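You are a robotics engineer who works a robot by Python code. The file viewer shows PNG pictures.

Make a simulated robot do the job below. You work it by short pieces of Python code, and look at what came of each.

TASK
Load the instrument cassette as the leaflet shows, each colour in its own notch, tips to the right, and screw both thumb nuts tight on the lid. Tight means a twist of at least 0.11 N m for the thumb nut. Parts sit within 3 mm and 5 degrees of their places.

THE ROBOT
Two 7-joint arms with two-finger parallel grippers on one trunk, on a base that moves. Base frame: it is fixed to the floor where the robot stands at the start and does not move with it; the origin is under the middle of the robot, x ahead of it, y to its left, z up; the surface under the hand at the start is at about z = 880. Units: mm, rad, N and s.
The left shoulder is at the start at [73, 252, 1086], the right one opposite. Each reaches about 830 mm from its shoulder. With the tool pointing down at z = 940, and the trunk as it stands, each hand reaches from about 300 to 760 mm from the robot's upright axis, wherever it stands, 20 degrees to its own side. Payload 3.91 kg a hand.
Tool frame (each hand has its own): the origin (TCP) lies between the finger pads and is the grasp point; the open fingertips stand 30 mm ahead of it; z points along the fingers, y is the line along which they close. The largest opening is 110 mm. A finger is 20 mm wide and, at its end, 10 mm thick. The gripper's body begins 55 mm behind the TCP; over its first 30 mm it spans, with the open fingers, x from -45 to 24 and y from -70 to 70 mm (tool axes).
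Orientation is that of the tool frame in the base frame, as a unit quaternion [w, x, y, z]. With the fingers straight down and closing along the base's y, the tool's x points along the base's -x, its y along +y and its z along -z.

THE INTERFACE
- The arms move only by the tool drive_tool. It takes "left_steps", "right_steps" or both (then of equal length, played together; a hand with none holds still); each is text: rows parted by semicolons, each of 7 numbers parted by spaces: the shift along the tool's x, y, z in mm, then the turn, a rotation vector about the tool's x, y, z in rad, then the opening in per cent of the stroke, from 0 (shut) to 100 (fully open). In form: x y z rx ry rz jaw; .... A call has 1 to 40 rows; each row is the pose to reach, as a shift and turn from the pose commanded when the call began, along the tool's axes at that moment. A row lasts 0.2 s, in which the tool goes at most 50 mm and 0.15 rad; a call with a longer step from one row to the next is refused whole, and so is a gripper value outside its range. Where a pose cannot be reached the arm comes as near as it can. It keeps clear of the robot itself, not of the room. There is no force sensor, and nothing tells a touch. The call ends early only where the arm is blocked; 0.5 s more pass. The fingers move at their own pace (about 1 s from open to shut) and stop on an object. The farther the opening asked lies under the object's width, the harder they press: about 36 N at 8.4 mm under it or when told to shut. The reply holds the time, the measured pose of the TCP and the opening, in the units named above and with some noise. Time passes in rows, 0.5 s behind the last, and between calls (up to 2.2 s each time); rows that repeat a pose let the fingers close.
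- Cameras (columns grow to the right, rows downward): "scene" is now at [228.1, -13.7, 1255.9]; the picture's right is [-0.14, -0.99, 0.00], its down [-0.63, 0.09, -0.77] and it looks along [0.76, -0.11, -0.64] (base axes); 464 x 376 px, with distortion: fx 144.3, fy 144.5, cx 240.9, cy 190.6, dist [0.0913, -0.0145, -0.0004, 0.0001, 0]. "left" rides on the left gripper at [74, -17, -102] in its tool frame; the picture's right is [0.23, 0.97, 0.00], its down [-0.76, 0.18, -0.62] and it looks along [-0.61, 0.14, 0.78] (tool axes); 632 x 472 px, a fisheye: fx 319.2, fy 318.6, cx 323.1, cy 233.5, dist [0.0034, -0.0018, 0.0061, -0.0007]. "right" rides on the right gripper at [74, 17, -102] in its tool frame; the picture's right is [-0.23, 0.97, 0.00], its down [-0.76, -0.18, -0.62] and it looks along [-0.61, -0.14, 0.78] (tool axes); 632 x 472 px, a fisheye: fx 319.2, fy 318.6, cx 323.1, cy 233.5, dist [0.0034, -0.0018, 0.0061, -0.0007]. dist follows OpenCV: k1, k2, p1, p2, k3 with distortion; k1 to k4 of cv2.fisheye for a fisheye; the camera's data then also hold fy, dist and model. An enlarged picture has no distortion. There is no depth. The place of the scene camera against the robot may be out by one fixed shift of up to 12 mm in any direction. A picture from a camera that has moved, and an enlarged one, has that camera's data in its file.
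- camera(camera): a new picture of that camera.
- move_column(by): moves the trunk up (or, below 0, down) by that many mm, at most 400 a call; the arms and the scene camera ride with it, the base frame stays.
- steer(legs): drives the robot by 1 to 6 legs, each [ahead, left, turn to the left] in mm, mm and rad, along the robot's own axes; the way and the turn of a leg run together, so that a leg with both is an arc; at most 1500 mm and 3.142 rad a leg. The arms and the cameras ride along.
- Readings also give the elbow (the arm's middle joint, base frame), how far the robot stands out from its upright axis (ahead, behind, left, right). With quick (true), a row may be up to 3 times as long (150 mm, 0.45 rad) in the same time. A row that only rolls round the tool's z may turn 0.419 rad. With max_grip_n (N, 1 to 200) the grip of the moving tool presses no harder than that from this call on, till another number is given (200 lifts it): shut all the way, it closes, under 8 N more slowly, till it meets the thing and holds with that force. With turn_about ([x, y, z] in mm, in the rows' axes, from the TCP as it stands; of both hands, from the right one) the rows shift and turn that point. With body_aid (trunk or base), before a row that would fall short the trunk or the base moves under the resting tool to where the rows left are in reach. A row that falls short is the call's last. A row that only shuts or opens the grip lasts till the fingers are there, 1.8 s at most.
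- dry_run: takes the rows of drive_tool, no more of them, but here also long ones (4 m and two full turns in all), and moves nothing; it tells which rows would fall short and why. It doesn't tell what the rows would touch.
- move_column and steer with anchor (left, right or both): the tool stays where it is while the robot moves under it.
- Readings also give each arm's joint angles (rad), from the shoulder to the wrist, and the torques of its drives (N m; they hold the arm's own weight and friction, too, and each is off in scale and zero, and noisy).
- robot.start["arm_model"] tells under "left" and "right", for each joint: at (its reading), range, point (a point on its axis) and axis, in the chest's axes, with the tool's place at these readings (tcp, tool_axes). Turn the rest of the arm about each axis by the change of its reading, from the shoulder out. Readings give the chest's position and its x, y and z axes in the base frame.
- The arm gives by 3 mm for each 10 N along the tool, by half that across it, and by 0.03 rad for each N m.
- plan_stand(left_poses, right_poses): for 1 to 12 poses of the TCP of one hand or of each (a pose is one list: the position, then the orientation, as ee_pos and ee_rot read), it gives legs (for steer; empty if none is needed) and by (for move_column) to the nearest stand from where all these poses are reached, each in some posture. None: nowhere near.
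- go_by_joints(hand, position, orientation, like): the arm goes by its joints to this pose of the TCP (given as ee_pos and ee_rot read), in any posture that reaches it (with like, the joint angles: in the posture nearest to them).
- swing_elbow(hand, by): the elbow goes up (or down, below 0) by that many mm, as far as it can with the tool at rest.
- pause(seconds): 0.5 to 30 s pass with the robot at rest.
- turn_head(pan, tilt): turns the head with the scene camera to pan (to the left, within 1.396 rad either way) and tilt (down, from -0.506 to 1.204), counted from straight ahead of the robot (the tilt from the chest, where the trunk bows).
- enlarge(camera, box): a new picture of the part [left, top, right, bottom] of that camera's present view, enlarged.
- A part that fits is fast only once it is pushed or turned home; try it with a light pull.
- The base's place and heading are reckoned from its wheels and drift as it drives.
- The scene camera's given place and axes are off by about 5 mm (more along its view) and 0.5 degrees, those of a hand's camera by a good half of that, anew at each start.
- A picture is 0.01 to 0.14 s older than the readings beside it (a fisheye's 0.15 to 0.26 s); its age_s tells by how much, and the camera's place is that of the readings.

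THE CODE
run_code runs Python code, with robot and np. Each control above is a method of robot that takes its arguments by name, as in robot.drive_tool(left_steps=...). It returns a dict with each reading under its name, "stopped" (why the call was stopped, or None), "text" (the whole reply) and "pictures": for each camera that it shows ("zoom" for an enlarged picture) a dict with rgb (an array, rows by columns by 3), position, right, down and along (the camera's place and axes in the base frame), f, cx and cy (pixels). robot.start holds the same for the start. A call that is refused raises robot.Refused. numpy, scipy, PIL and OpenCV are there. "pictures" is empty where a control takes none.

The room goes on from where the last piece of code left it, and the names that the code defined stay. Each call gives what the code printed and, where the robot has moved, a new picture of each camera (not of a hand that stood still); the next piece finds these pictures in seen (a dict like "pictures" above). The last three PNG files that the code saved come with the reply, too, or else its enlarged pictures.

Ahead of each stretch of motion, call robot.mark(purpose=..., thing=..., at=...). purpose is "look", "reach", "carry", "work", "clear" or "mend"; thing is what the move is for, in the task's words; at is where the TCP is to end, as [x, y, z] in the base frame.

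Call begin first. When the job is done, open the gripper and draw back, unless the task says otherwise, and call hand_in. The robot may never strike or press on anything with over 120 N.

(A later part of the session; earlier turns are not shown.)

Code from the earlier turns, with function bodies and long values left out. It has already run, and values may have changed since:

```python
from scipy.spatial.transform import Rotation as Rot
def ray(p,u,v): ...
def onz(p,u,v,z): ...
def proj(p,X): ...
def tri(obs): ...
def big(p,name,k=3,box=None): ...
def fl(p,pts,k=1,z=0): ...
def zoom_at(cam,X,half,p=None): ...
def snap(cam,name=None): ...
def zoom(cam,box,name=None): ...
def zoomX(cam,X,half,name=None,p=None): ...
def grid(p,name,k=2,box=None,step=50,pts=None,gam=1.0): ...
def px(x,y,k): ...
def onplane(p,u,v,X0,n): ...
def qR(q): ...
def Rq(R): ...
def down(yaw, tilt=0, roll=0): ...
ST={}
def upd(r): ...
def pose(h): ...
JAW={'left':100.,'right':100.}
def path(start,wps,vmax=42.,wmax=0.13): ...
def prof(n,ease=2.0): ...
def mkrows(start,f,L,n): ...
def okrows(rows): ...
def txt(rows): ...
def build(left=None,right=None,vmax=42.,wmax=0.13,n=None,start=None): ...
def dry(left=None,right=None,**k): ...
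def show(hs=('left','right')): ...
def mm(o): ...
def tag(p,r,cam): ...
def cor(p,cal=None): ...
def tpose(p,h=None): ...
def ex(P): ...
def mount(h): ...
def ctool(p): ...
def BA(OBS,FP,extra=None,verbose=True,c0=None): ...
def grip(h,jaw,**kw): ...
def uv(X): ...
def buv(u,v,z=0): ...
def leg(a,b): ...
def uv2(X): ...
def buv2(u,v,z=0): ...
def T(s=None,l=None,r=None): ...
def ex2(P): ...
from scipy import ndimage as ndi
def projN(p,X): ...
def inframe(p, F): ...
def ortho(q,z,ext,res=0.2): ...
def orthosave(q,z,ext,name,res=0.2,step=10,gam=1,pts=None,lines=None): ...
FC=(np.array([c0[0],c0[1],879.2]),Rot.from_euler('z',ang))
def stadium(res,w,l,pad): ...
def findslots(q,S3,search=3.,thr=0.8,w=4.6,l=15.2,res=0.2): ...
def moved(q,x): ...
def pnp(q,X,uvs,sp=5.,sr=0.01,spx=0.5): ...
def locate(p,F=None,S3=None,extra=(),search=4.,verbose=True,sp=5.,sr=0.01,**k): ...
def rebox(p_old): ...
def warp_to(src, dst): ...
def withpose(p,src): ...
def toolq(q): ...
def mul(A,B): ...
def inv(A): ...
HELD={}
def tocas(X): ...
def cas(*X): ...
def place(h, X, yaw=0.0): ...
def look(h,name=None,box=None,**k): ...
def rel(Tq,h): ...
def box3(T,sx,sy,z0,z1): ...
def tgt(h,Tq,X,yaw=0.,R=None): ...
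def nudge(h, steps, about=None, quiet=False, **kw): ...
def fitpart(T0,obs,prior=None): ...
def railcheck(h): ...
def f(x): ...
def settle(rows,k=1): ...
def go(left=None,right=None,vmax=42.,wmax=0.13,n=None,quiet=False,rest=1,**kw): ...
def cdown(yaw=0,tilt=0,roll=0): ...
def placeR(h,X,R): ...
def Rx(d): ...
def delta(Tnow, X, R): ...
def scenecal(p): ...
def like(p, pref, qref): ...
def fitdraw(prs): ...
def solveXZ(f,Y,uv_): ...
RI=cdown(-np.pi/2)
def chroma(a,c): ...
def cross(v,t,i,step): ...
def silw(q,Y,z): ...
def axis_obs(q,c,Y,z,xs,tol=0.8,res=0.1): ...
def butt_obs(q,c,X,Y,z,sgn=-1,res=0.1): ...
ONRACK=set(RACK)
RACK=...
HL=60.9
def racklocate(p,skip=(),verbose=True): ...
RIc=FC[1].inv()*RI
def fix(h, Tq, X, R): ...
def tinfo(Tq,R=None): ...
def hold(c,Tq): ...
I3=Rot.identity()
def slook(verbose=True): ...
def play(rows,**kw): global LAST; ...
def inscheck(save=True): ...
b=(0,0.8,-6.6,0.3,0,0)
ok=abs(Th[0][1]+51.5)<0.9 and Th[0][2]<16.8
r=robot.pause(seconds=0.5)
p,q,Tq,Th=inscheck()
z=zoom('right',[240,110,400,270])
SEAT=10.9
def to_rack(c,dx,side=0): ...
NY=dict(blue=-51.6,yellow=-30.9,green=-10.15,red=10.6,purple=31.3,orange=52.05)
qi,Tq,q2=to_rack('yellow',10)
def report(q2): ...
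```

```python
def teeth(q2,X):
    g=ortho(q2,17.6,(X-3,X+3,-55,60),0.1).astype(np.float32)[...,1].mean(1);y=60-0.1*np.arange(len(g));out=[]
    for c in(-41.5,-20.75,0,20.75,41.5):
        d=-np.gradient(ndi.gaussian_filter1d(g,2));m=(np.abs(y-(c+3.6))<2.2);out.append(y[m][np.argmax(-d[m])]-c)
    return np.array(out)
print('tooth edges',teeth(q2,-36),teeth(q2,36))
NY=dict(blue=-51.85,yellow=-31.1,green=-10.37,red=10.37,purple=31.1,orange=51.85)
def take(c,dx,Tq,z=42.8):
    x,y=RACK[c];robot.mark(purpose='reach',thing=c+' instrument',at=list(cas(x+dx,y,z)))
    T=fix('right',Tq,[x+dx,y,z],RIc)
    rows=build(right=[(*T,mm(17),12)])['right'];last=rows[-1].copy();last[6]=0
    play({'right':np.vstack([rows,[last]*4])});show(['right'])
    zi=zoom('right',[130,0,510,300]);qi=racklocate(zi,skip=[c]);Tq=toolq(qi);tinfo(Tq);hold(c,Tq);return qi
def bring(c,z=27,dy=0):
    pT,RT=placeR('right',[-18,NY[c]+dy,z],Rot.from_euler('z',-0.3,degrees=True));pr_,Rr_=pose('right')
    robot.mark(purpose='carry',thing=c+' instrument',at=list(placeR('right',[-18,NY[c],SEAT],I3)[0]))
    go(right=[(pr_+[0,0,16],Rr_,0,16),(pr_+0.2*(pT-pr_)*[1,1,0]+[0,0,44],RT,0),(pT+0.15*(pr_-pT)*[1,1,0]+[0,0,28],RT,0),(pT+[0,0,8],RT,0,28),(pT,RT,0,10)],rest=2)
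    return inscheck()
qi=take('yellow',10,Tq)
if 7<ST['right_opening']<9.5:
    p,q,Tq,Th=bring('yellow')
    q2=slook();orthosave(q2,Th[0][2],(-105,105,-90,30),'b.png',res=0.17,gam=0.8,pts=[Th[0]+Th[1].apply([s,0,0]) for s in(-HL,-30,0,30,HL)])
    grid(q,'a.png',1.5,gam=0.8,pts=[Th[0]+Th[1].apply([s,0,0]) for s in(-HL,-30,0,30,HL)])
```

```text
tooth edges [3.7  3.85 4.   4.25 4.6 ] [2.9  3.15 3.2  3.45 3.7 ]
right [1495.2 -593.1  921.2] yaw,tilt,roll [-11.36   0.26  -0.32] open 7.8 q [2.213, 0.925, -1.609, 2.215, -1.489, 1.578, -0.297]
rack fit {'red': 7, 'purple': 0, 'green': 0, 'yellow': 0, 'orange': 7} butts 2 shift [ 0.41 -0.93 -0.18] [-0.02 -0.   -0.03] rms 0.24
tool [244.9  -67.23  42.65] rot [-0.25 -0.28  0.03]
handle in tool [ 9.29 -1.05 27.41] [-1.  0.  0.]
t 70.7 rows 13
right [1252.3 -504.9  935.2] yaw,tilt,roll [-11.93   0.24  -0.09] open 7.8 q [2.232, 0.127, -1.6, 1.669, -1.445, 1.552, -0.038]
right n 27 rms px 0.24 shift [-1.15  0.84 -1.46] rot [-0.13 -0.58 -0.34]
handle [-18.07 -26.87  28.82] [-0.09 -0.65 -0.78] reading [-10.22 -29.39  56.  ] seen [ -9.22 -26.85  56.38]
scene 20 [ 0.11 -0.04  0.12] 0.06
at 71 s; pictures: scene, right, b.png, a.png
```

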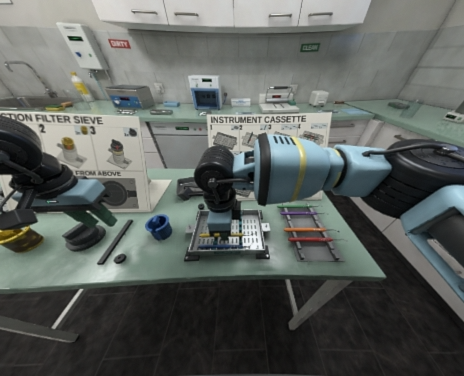

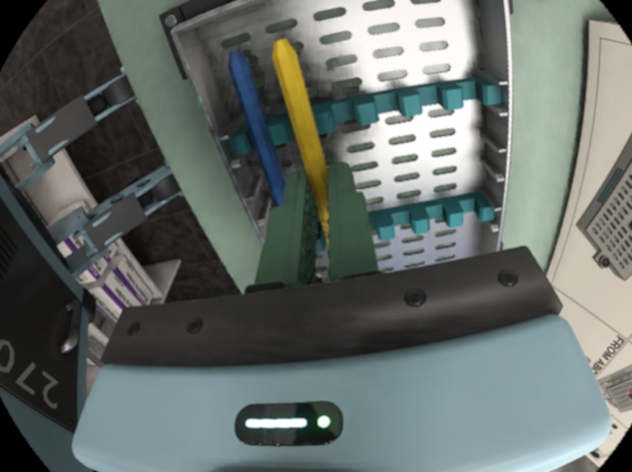

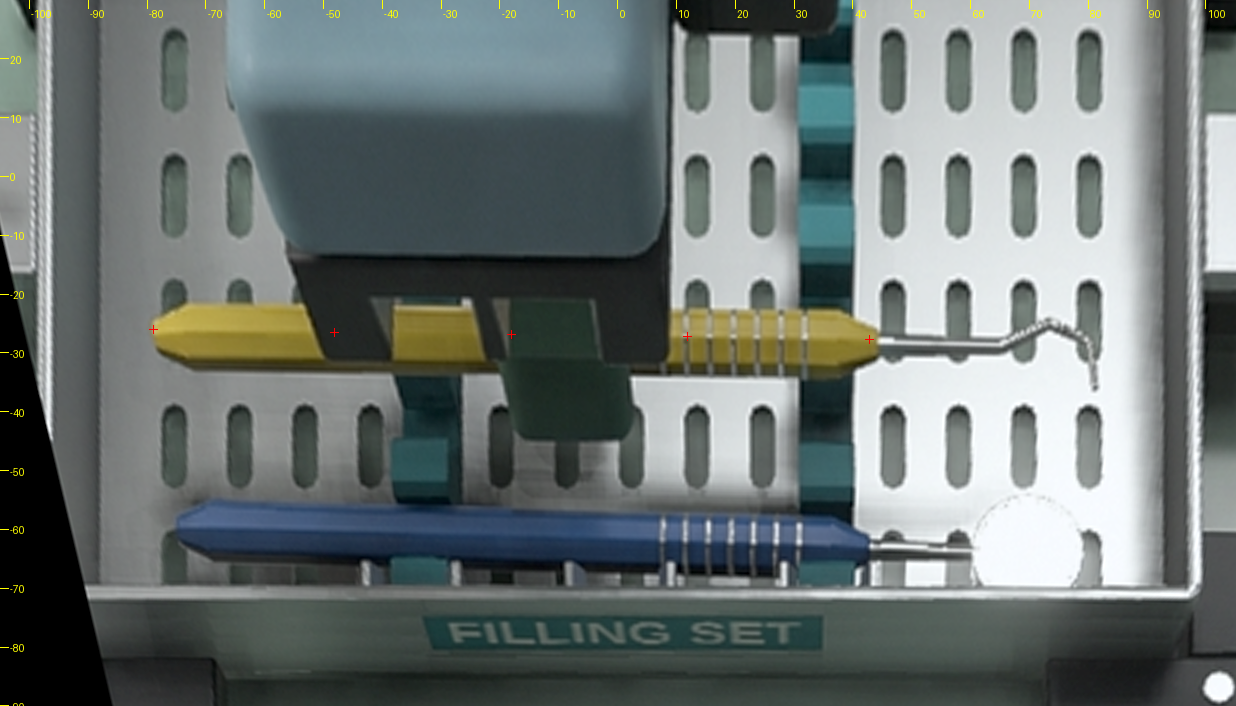

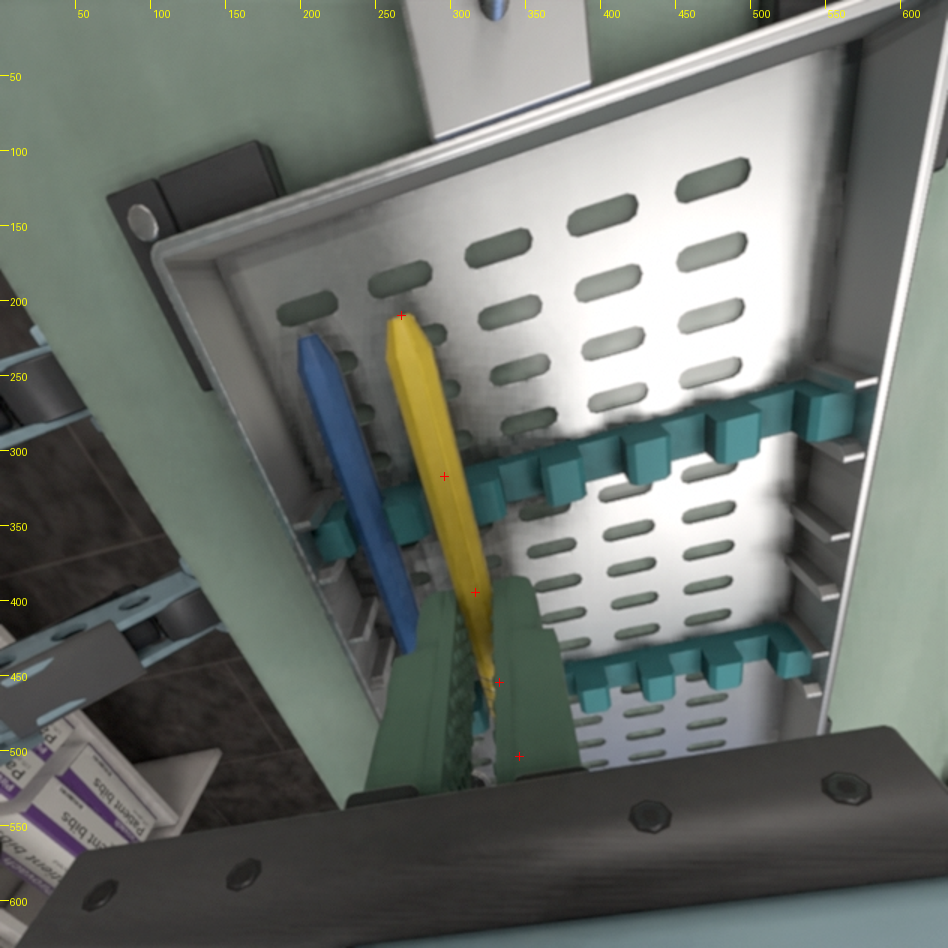

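```python
NY=dict(blue=-52.4,yellow=-31.4,green=-10.5,red=10.5,purple=31.4,orange=52.4)
def axis3d(c,qa,qb,Y,z,xs):
    out=[]
    for X in xs:
        a=axis_obs(qa,c,Y,z,[X],tol=1.3);b=axis_obs(qb,c,Y,z,[X],tol=1.3)
        if a and b:
            L=[(qq['position'][1:],o[0][0][1:]-qq['position'][1:]) for qq,o in((qa,a),(qb,b))]
            t=np.linalg.solve(np.c_[L[0][1],-L[1][1]],L[1][0]-L[0][0]);out.append(np.r_[X,L[0][0]+t[0]*L[0][1]])
    return np.array(out)
print(axis3d('blue',q,q2,-51.5,11,[-68,-60,-55,-50,-22,-15]))
RN=Rot.from_euler('z',-0.6,degrees=True)
def lower(c,Th,z,dy=0.,x=-18.3,jaw=None):
    d=delta(Th,[x,NY[c]+dy,z],RN);a=list(d);a[2]=d[2]*0.4
    nudge('right',[a,d,d,d],about=HELD['right'][0],quiet=True);return inscheck()
p,q,Tq,Th=lower('yellow',Th,22.3,0.2)
if abs(Th[0][1]-NY['yellow'])<1.3:
    p,q,Tq,Th=lower('yellow',Th,14.8,0.2)
z=zoom('right',[200,60,420,280]);grid(z,'a.png',1.4,gam=0.7)
```

```text
[[-22.   -51.89  12.44]]
right n 26 rms px 0.30 shift [-0.61  1.57 -1.69] rot [-0.13 -0.41 -0.27]
handle [-17.08 -31.61  21.16] [ 0.25  0.25 -0.41] reading [ -7.98 -35.46  49.  ] seen [ -7.81 -31.69  48.58]
right n 22 rms px 0.21 shift [-0.75  1.6  -2.23] rot [-0.11 -0.6  -0.18]
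handle [-18.29 -29.85  15.61] [ 0.24  0.18 -0.36] reading [ -8.57 -31.5   42.3 ] seen [ -9.05 -29.92  43.04]
at 73 s; pictures: scene, right, a.png
```

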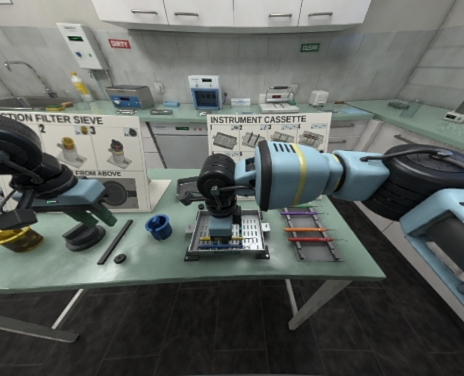

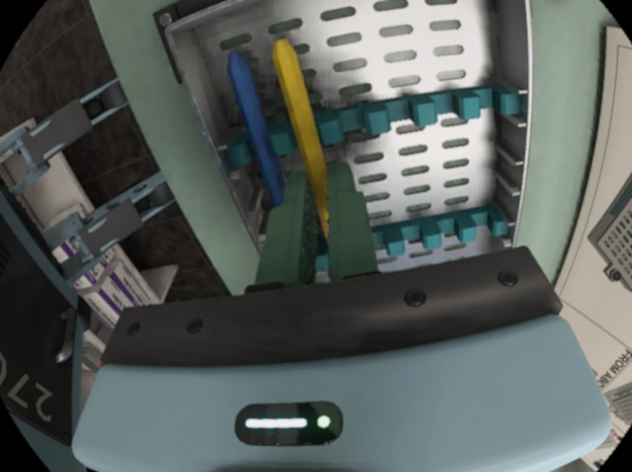

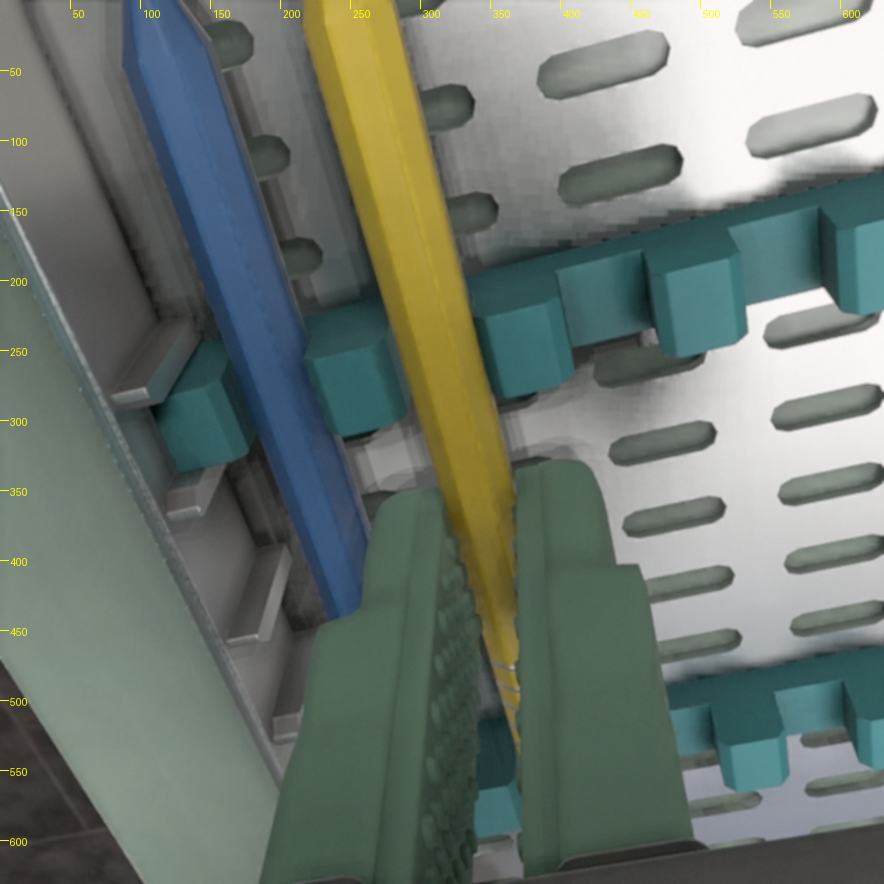

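```python
SEAT=11.5
def letgo(c,o=13,dy=0.):
    robot.mark(purpose='clear',thing=c+' instrument',at=list(pose('right')[0]+[0,0,40]))
    nudge('right',[(0,0,0,0,0,0,mm(o)),(0,dy,0,0,0,0,mm(o)),(0,dy,0,0,0,0,mm(o))],quiet=True)
    p,q,Tq,Th=inscheck();q2=slook(False);print('open',ST['right_opening']);print(axis3d(c,q,q2,NY[c],SEAT,[-68,-62,-56,-50]))
    print('scene',[(a[0][0],round(a[0][1]-NY[c],1)) for a in axis_obs(q2,c,NY[c],SEAT,[-68,-60,-50,5,9,17,25],tol=1.5)])
    orthosave(q2,SEAT,(-105,105,-80,75),'b.png',res=0.17,gam=0.8,pts=[(-18+s,NY[k]) for s in(-HL,0,HL) for k in NY if k not in ONRACK])
    return q,q2
q,q2=letgo('yellow')
z=zoom('right',[200,20,460,280]);grid(z,'a.png',1.4,gam=0.7)
```

```text
right n 22 rms px 0.19 shift [-0.42  2.4   0.41] rot [ 0.03 -0.51 -0.19]
handle [-18.02 -29.84  15.57] [ 0.26 -0.12 -0.7 ] reading [ -8.49 -31.39  42.3 ] seen [ -8.93 -29.97  43.05]
open 13.0
[[-68.   -30.78  12.12]
 [-62.   -30.9   12.14]
 [-56.   -30.84  11.73]]
scene [(np.float64(-68.0), np.float64(1.0)), (np.float64(-60.0), np.float64(0.8)), (np.float64(17.0), np.float64(0.5)), (np.float64(25.0), np.float64(0.4))]
at 74 s; pictures: scene, right, b.png, a.png
```

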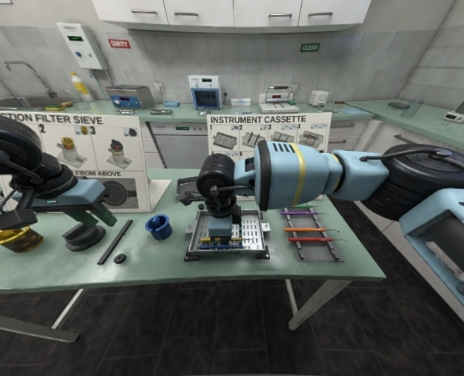

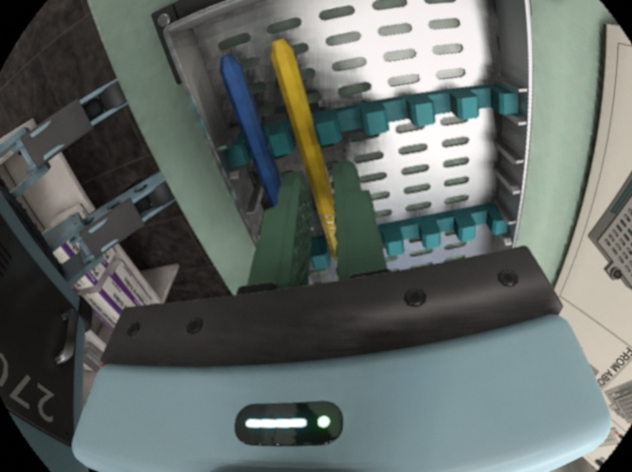

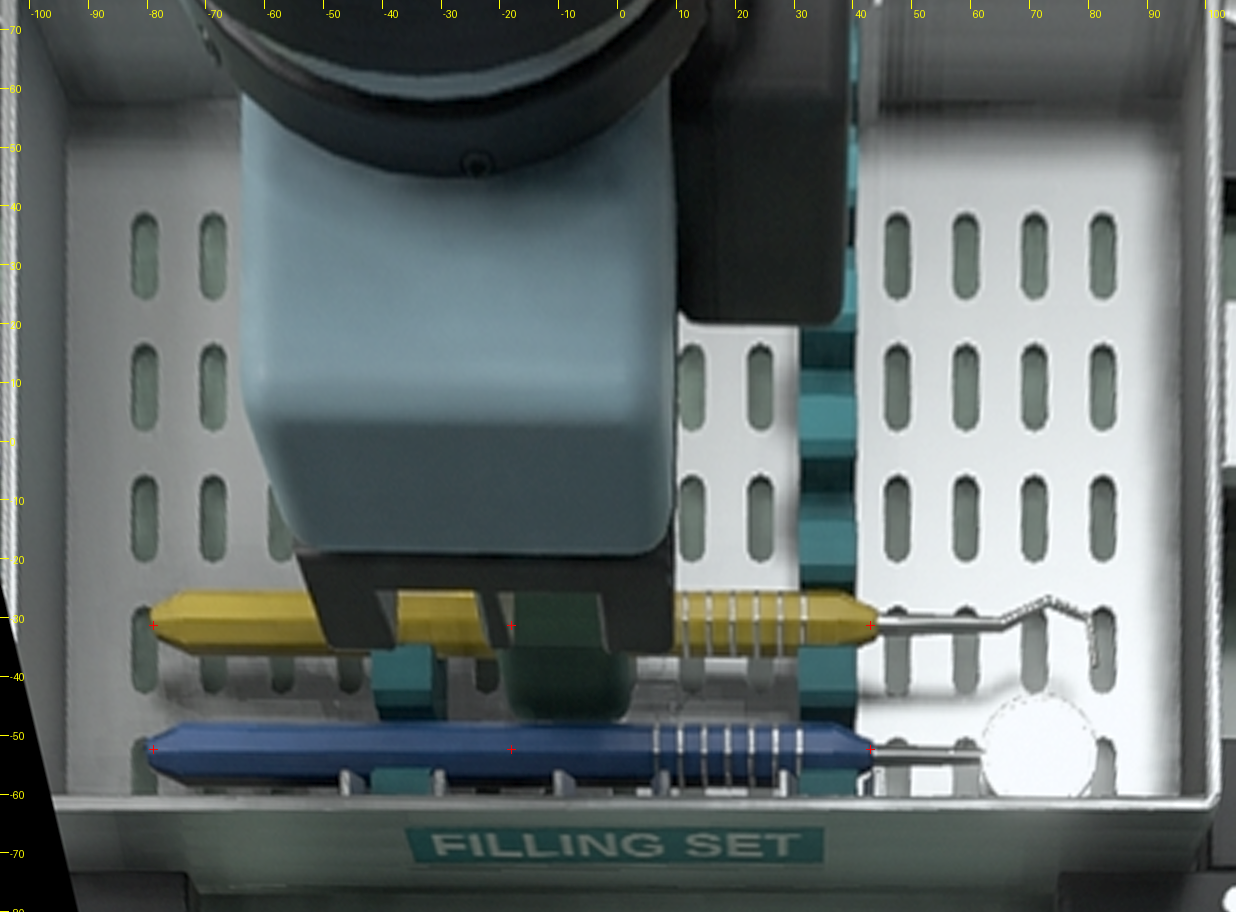

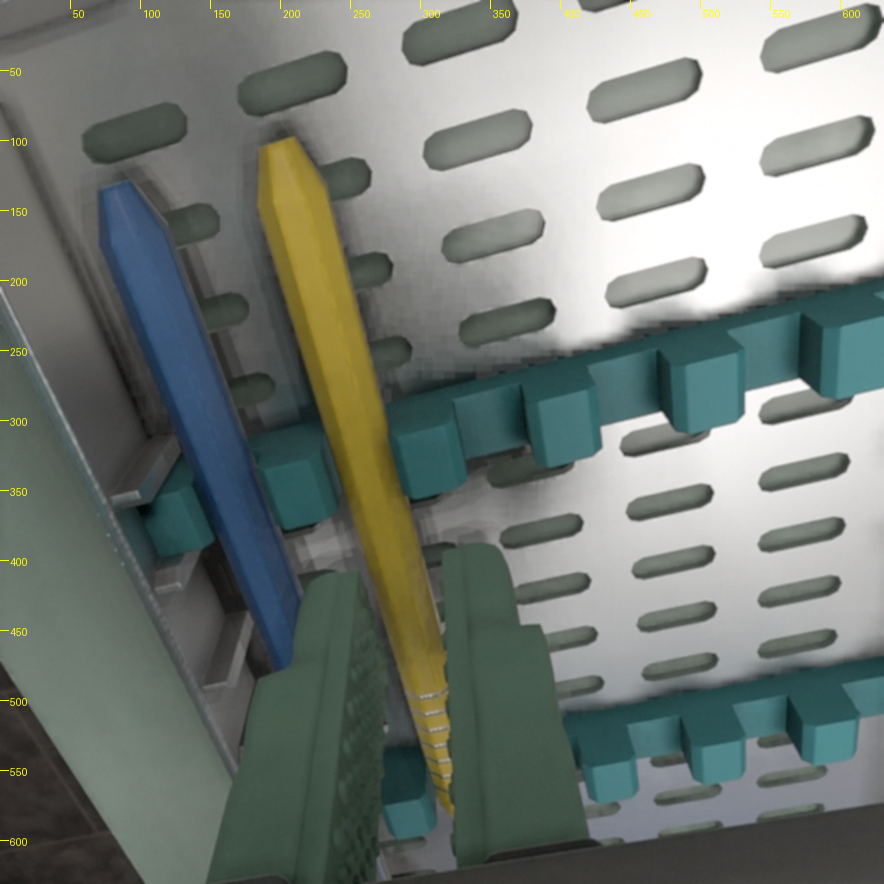

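```python
SEAT=11.8
qi,Tq,q2=to_rack('green',10);report(q2)
e=Tq[0][:2]-[RACK['green'][0]+10,RACK['green'][1]]
if np.abs(e).max()<5:
    qi=take('green',10,Tq)
    if 7<ST['right_opening']<9.5:
        p,q,Tq,Th=bring('green',z=25,dy=-3)
        grid(q,'a.png',1.5,gam=0.8,pts=[Th[0]+Th[1].apply([s,0,0]) for s in(-HL,-30,0,30,HL)])
```

```text
t 76.2 rows 13
right [1518.2 -437.1  940.2] yaw,tilt,roll [-11.25   0.03  -0.34] open 20.2 q [2.22, 0.646, -1.607, 1.553, -1.478, 1.607, -0.677]
rack fit {'red': 7, 'purple': 4, 'green': 8, 'orange': 7} butts 3 shift [-0.8  -0.42 -0.52] [ 0.01 -0.   -0.13] rms 0.4
tool [237.25  89.39  60.72] rot [-0.41 -0.17 -0.  ]
reading [237.19  89.32  61.  ]
scene 30 [ 0.07  0.16 -0.09] 0.05
blue dY [(np.float64(-50.0), np.float64(-0.6)), (np.float64(-22.0), np.float64(-0.6)), (np.float64(-15.0), np.float64(-0.6)), (np.float64(0.0), np.float64(-0.6))] ends -79.56605850926627 43.235517997302175
yellow dY [(np.float64(-66.0), np.float64(0.9)), (np.float64(-58.0), np.float64(0.8)), (np.float64(-50.0), np.float64(0.5)), (np.float64(-22.0), np.float64(0.5)), (np.float64(-15.0), np.float64(0.4)), (np.float64(-8.0), np.float64(0.4)), (np.float64(0.0), np.float64(0.3))] ends -78.68248658685268 43.92364437768331
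right [1518.4 -436.   922.5] yaw,tilt,roll [-11.14  -0.38   0.31] open 8.0 q [2.189, 0.651, -1.614, 1.559, -1.504, 1.569, -0.679]
rack fit {'red': 5, 'purple': 3, 'green': 0, 'orange': 8} butts 1 shift [ 0.5  -0.77  0.3 ] [ 0.   -0.08 -0.08] rms 0.41
tool [237.67  92.    42.62] rot [0.21 0.4  0.  ]
handle in tool [ 9.78 -0.95 27.49] [-1.    0.   -0.01]
t 81.0 rows 13
right [1256.5 -487.1  931. ] yaw,tilt,roll [-11.82  -0.34  -0.04] open 8.0 q [2.231, 0.12, -1.606, 1.599, -1.447, 1.543, -0.101]
right n 17 rms px 0.22 shift [-1.18  2.64 -1.6 ] rot [-0.15 -0.6  -0.31]
handle [-19.71  -7.83  25.04] [-0.28 -0.62 -0.68] reading [ -9.6  -11.11  51.8 ] seen [-10.03  -7.71  52.56]
at 81 s; pictures: scene, right, b.png, a.png
```

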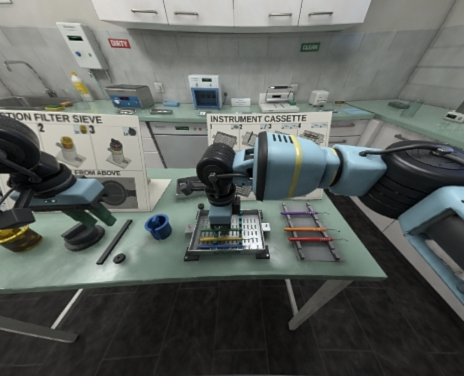

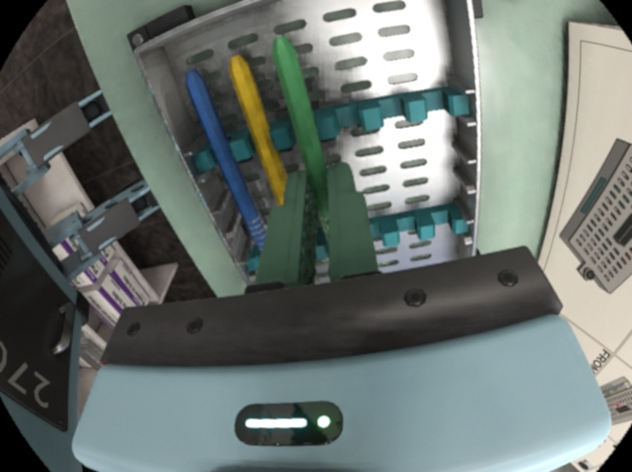

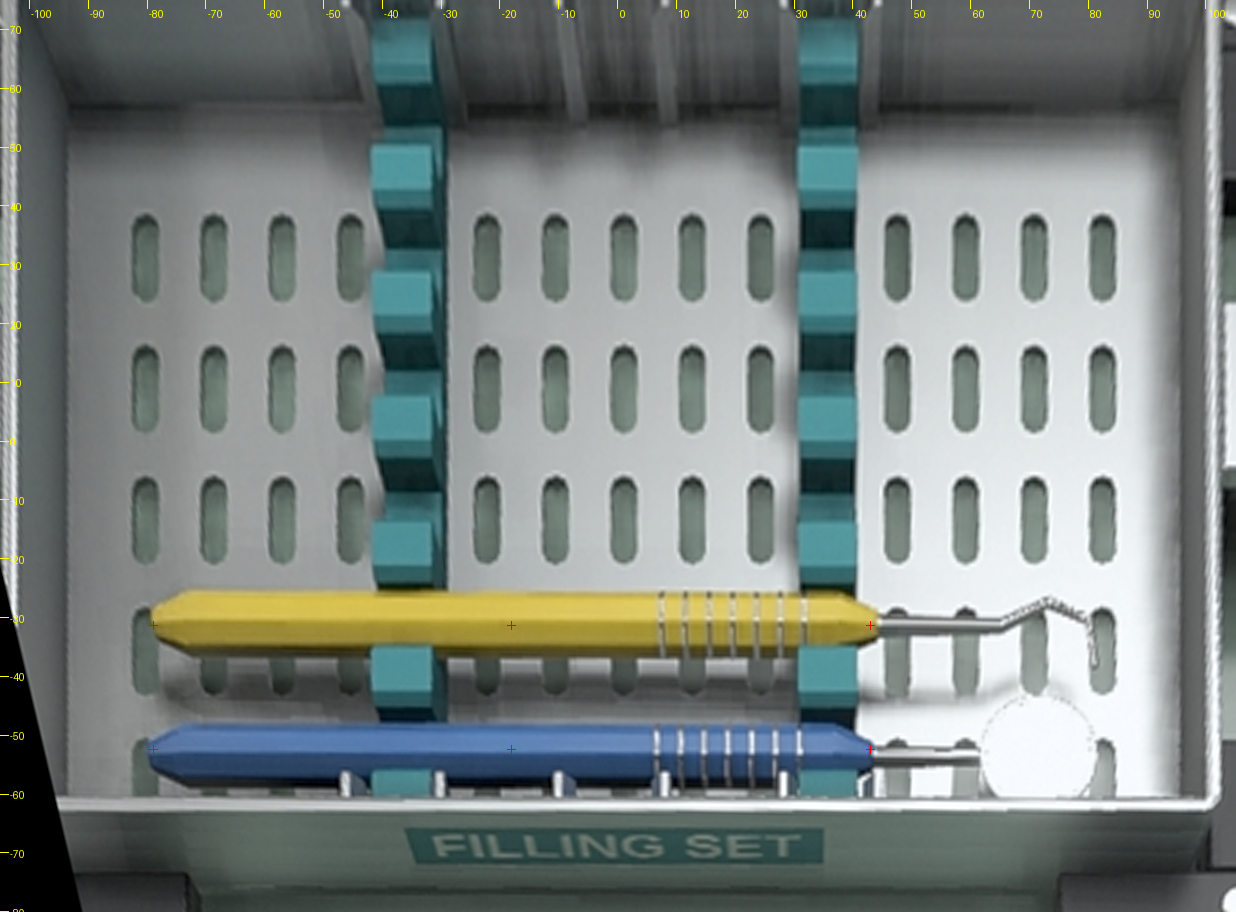

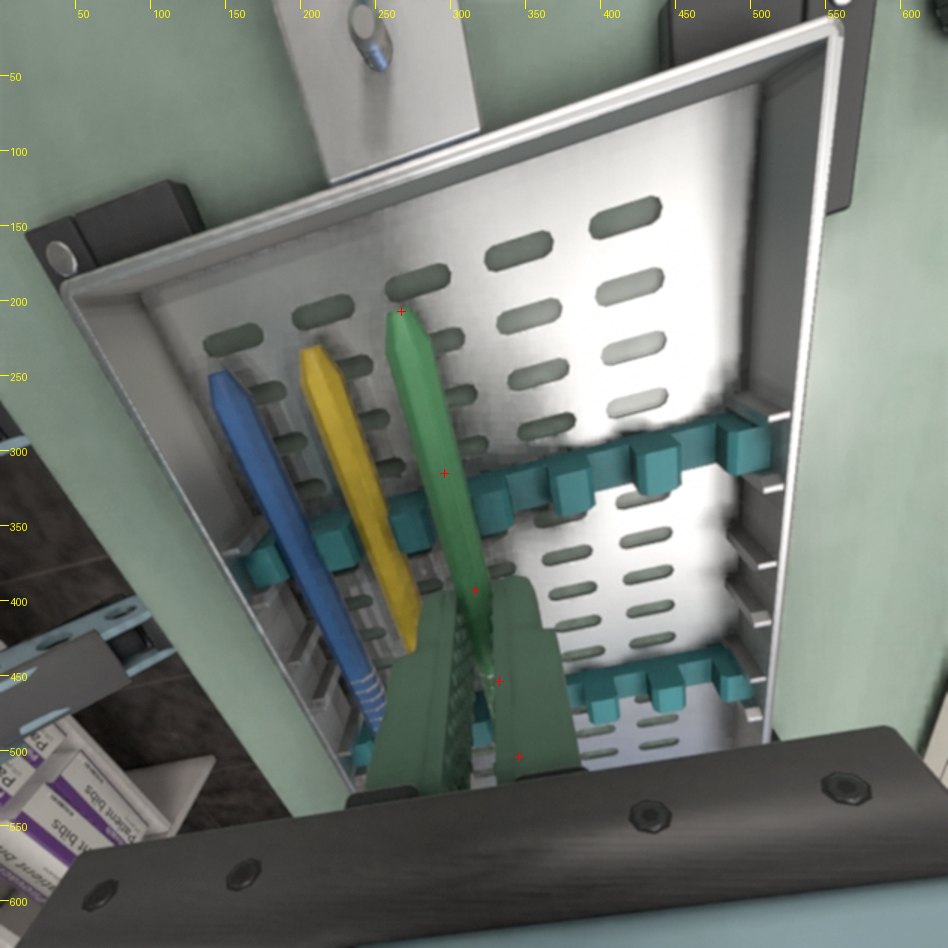

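```python
def seat(c,Th,o=12.5,dy=0.,zrel=15.3):
    p,q,Tq,Th=lower(c,Th,22.3,dy)
    if abs(Th[0][1]-NY[c]-dy)>1.6: print('not lined up');return None
    p,q,Tq,Th=lower(c,Th,zrel,dy)
    if abs(Th[0][1]-NY[c])>1.9 or Th[0][2]>17.2: print('not in');return None
    q,q2=letgo(c,o);grid(q,'a.png',1.5,gam=0.8);return q,q2
res_=seat('green',Th)
```

```text
right n 22 rms px 0.26 shift [-1.87  1.84 -0.09] rot [-0.12 -0.51 -0.16]
handle [-17.75 -10.94  21.33] [-0.2  -0.08 -0.69] reading [ -7.81 -13.91  49.5 ] seen [ -7.81 -10.86  48.76]
right n 20 rms px 0.25 shift [-1.46  2.18  0.11] rot [-0.1  -0.64 -0.22]
handle [-17.88 -10.67  16.34] [ 0.34 -0.24 -0.58] reading [ -8.24 -12.77  43.3 ] seen [ -8.02 -10.83  43.8 ]
right n 17 rms px 0.25 shift [-1.43  2.67 -0.5 ] rot [-0.25 -0.64 -0.24]
handle [-17.81 -10.4   15.66] [ 0.21 -0.22 -0.63] reading [ -8.26 -12.68  43.1 ] seen [ -7.95 -10.51  43.12]
open 13.0
[[-68.   -10.65  11.42]
 [-62.   -10.59  11.5 ]
 [-56.   -10.76  11.55]
 [-50.   -10.75  11.59]]
scene [(np.float64(-68.0), np.float64(-0.4)), (np.float64(-60.0), np.float64(-0.3)), (np.float64(-50.0), np.float64(-0.4)), (np.float64(17.0), np.float64(-0.9)), (np.float64(25.0), np.float64(-1.0))]
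at 84 s; pictures: scene, right, b.png, a.png
```

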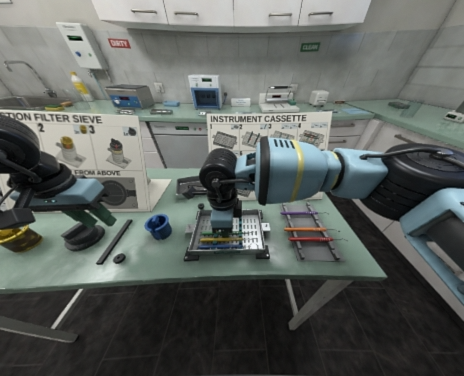

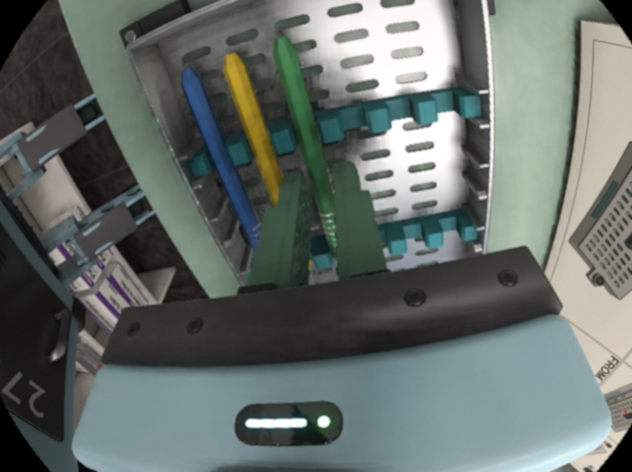

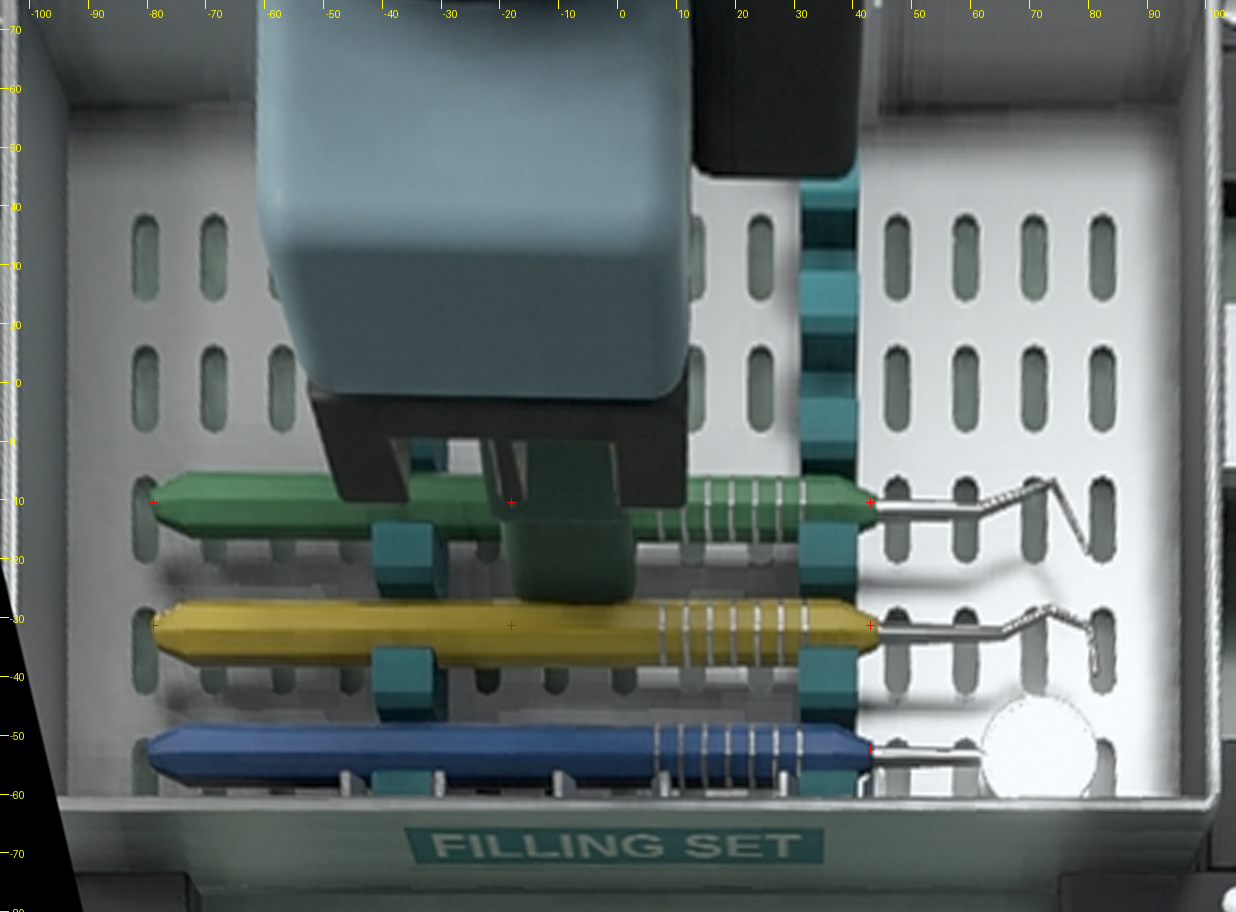

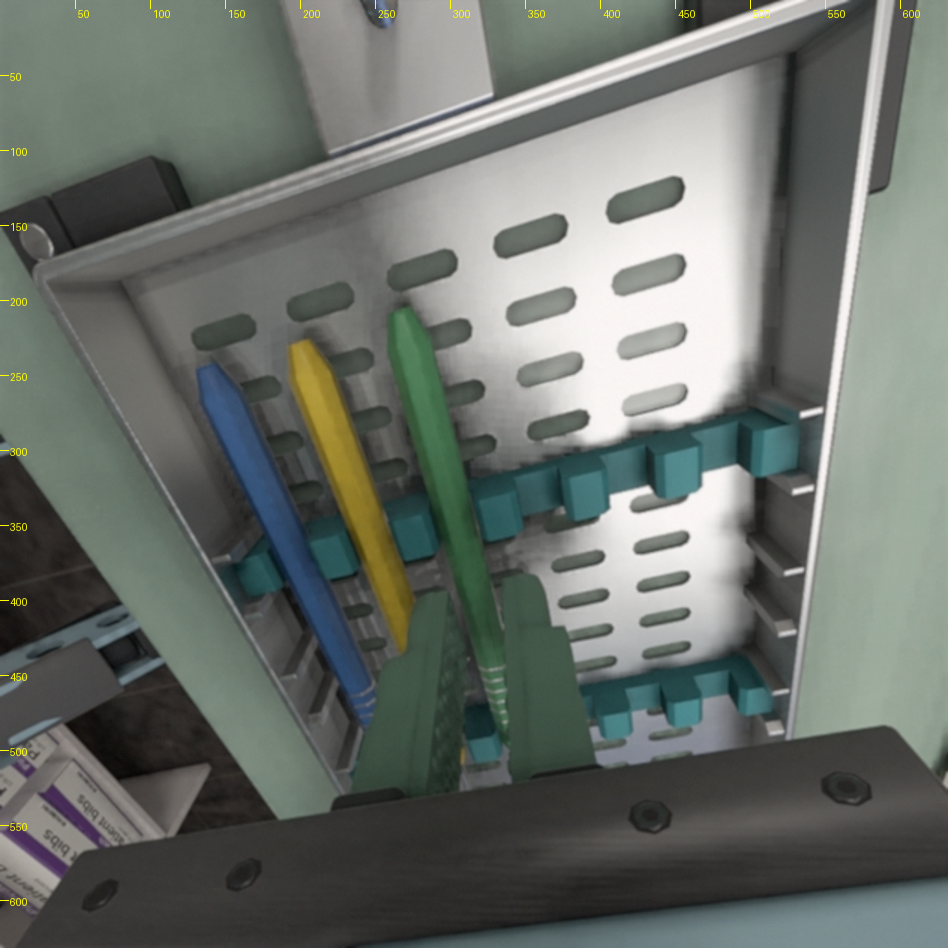

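```python
SEAT=11.5
qi,Tq,q2=to_rack('red',10,side=0.7);report(q2);import shutil;shutil.copy('b.png','c.png')
e=Tq[0][:2]-[RACK['red'][0]+10,RACK['red'][1]]
if np.abs(e).max()<5:
    qi=take('red',10,Tq)
    if 7<ST['right_opening']<9.5:
        p,q,Tq,Th=bring('red',z=24,dy=-4.5)
        grid(q,'a.png',1.5,gam=0.8,pts=[Th[0]+Th[1].apply([s,0,0]) for s in(-HL,-30,0,30,HL)])
```

```text
t 86.5 rows 13
right [1499.6 -562.3  940.3] yaw,tilt,roll [-11.25  -0.22  -0.14] open 20.5 q [2.224, 0.881, -1.574, 2.094, -1.459, 1.609, -0.372]
rack fit {'red': 8, 'purple': 1, 'orange': 7} butts 3 shift [-0.5   0.69 -0.17] [-0.    0.01 -0.08] rms 0.36
tool [243.43 -36.23  61.94] rot [-0.07  0.16  0.06]
reading [243.54 -37.1   61.1 ]
scene 20 [0.12 0.25 0.04] 0.04
blue dY [(np.float64(-58.0), np.float64(-0.2)), (np.float64(-50.0), np.float64(-0.4)), (np.float64(-22.0), np.float64(-0.5)), (np.float64(-15.0), np.float64(-0.5)), (np.float64(0.0), np.float64(-0.4))] ends -79.73067964280423 43.254535256089866
yellow dY [(np.float64(-66.0), np.float64(0.2)), (np.float64(-58.0), np.float64(0.2)), (np.float64(-50.0), np.float64(0.0)), (np.float64(-22.0), np.float64(-0.0)), (np.float64(-15.0), np.float64(-0.1)), (np.float64(-8.0), np.float64(-0.2)), (np.float64(0.0), np.float64(-0.3))] ends -78.87149130314236 44.22282360084096
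green dY [(np.float64(-66.0), np.float64(0.0)), (np.float64(-58.0), np.float64(-0.1)), (np.float64(-50.0), np.float64(-0.2)), (np.float64(-22.0), np.float64(-0.5)), (np.float64(-15.0), np.float64(-0.5)), (np.float64(-8.0), np.float64(-0.5)), (np.float64(0.0), np.float64(-0.6))] ends -79.09995284586722 43.674122822490965
right [1497.4 -560.7  921.5] yaw,tilt,roll [-11.25  -0.1   -0.13] open 8.1 q [2.185, 0.878, -1.593, 2.101, -1.504, 1.58, -0.361]
rack fit {'red': 0, 'purple': 1, 'orange': 7} butts 1 shift [ 0.09 -1.24  0.49] [-0.01  0.   -0.06] rms 0.41
tool [241.42 -36.59  41.96] rot [-0.11 -0.03  0.14]
handle in tool [ 9.64  0.16 26.76] [-1.  0.  0.]
t 91.0 rows 12
right [1260.  -472.1  929.1] yaw,tilt,roll [-11.71  -0.04   0.34] open 8.1 q [2.201, 0.113, -1.597, 1.548, -1.48, 1.559, -0.145]
right n 14 rms px 0.21 shift [-0.15  1.63 -0.69] rot [ 0.03 -0.43 -0.2 ]
handle [-17.73   7.58  22.13] [ 0.45 -0.42 -0.55] reading [-9.11  4.29 49.9 ] seen [-8.3   7.38 48.96]
at 91 s; pictures: scene, right, b.png, c.png, a.png
```

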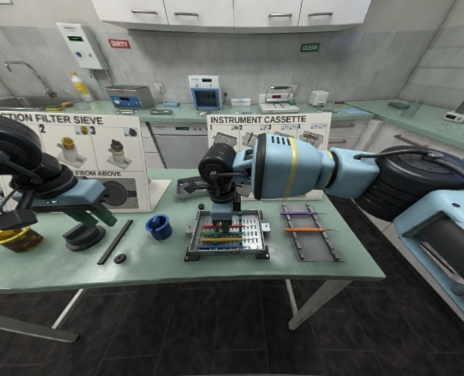

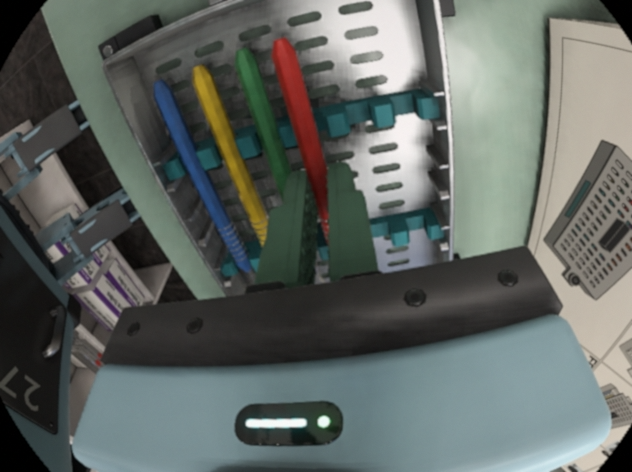

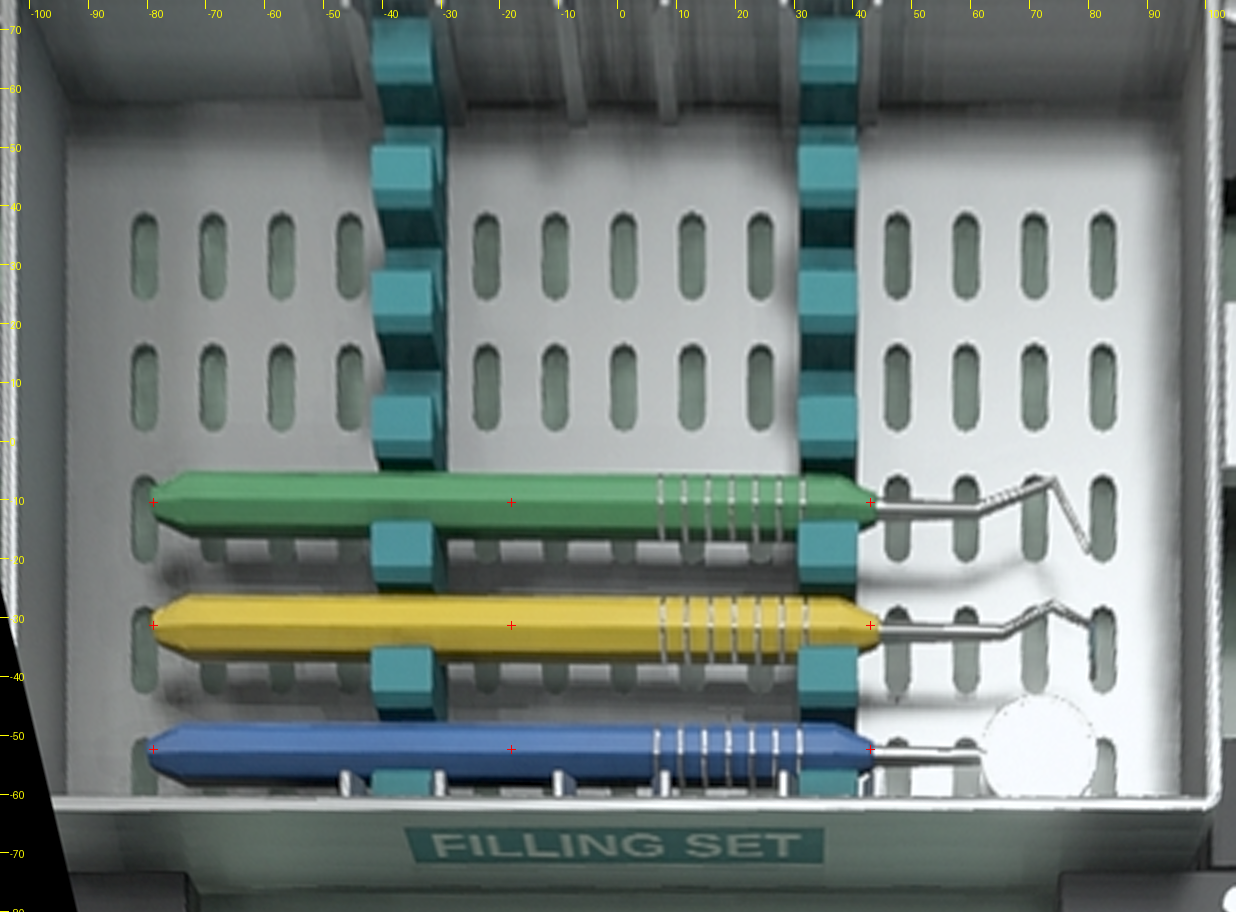

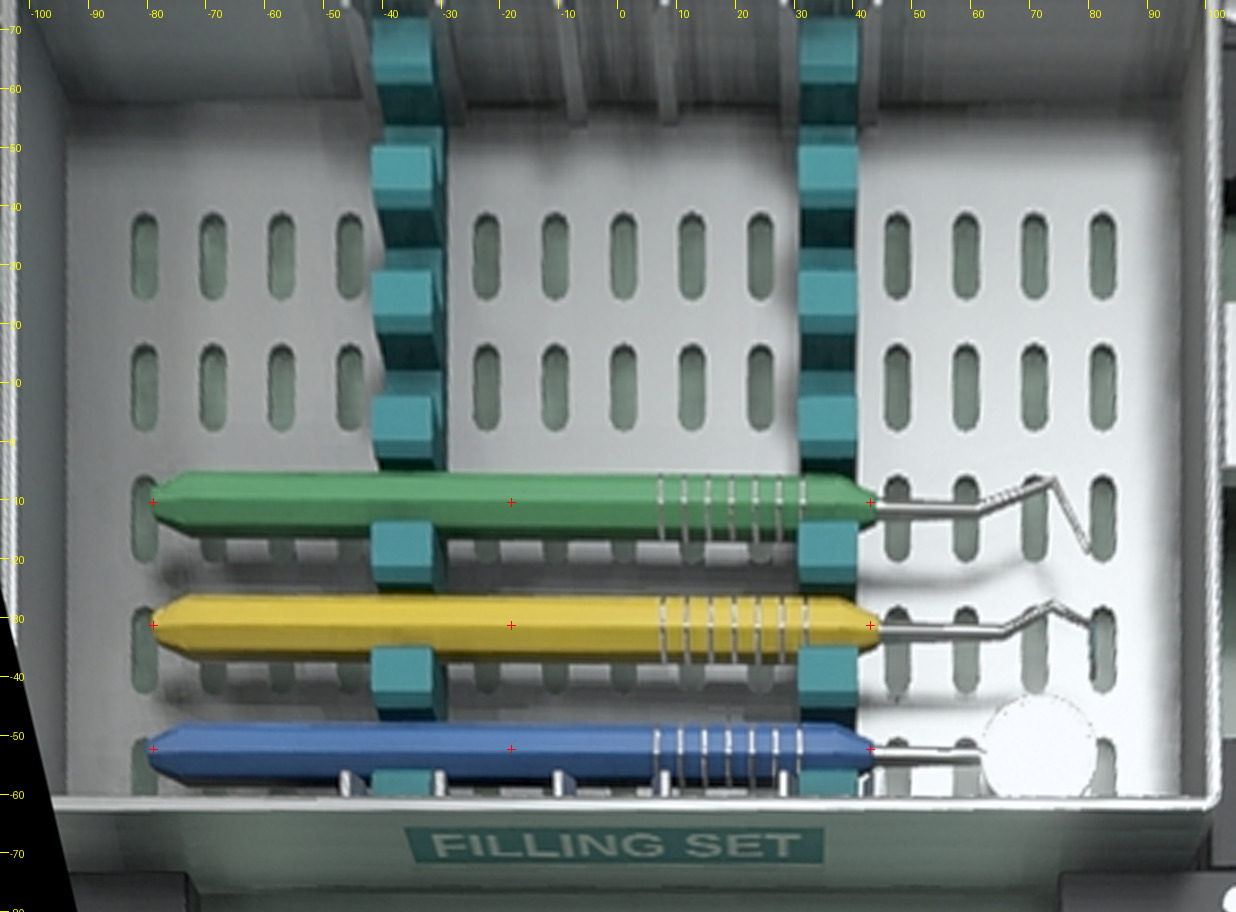

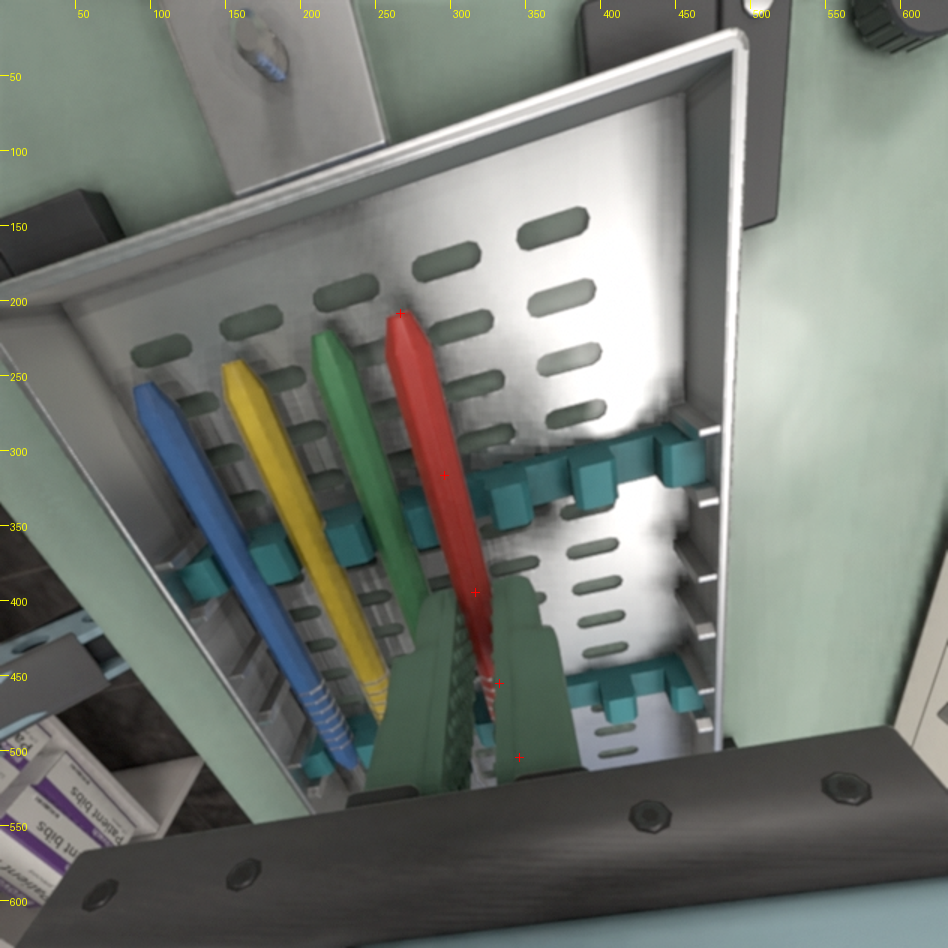

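```python
def seat(c,Th,o=12.5,dy=0.,zrel=15.3,z1=22.6):
    p,q,Tq,Th=lower(c,Th,z1,dy)
    if abs(Th[0][1]-NY[c]-dy)>1.6: print('not lined up');return None
    p,q,Tq,Th=lower(c,Th,zrel,dy)
    if abs(Th[0][1]-NY[c])>1.9 or Th[0][2]>17.6: print('not in');return None
    q,q2=letgo(c,o);grid(q,'a.png',1.5,gam=0.8);return q,q2
res_=seat('red',Th,o=12,dy=0.3,zrel=15.8)
```

```text
right n 14 rms px 0.22 shift [-0.52  3.06 -0.48] rot [ 0.14 -0.28 -0.18]
handle [-18.41  10.7   23.56] [-0.09  0.15 -0.51] reading [-9.05  8.07 50.5 ] seen [-8.71 10.75 50.29]
right n 12 rms px 0.23 shift [0.05 1.28 0.05] rot [-0.04 -0.32 -0.17]
handle [-18.31  10.78  15.88] [-0.15  0.09 -0.53] reading [-8.93  7.99 42.2 ] seen [-8.65 10.86 42.63]
right n 12 rms px 0.35 shift [0.11 1.01 0.13] rot [ 0.02 -0.29 -0.23]
handle [-18.32  10.51  15.99] [-0.08  0.12 -0.58] reading [-8.84  8.01 42.2 ] seen [-8.64 10.55 42.74]
open 12.0
[[-62.    11.1   11.65]
 [-56.    11.05  11.63]
 [-50.    10.96  11.62]]
scene [(np.float64(-68.0), np.float64(0.9)), (np.float64(-60.0), np.float64(0.7)), (np.float64(-50.0), np.float64(0.6)), (np.float64(5.0), np.float64(0.1)), (np.float64(9.0), np.float64(0.1)), (np.float64(25.0), np.float64(0.0))]
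at 94 s; pictures: scene, right, b.png, a.png
```

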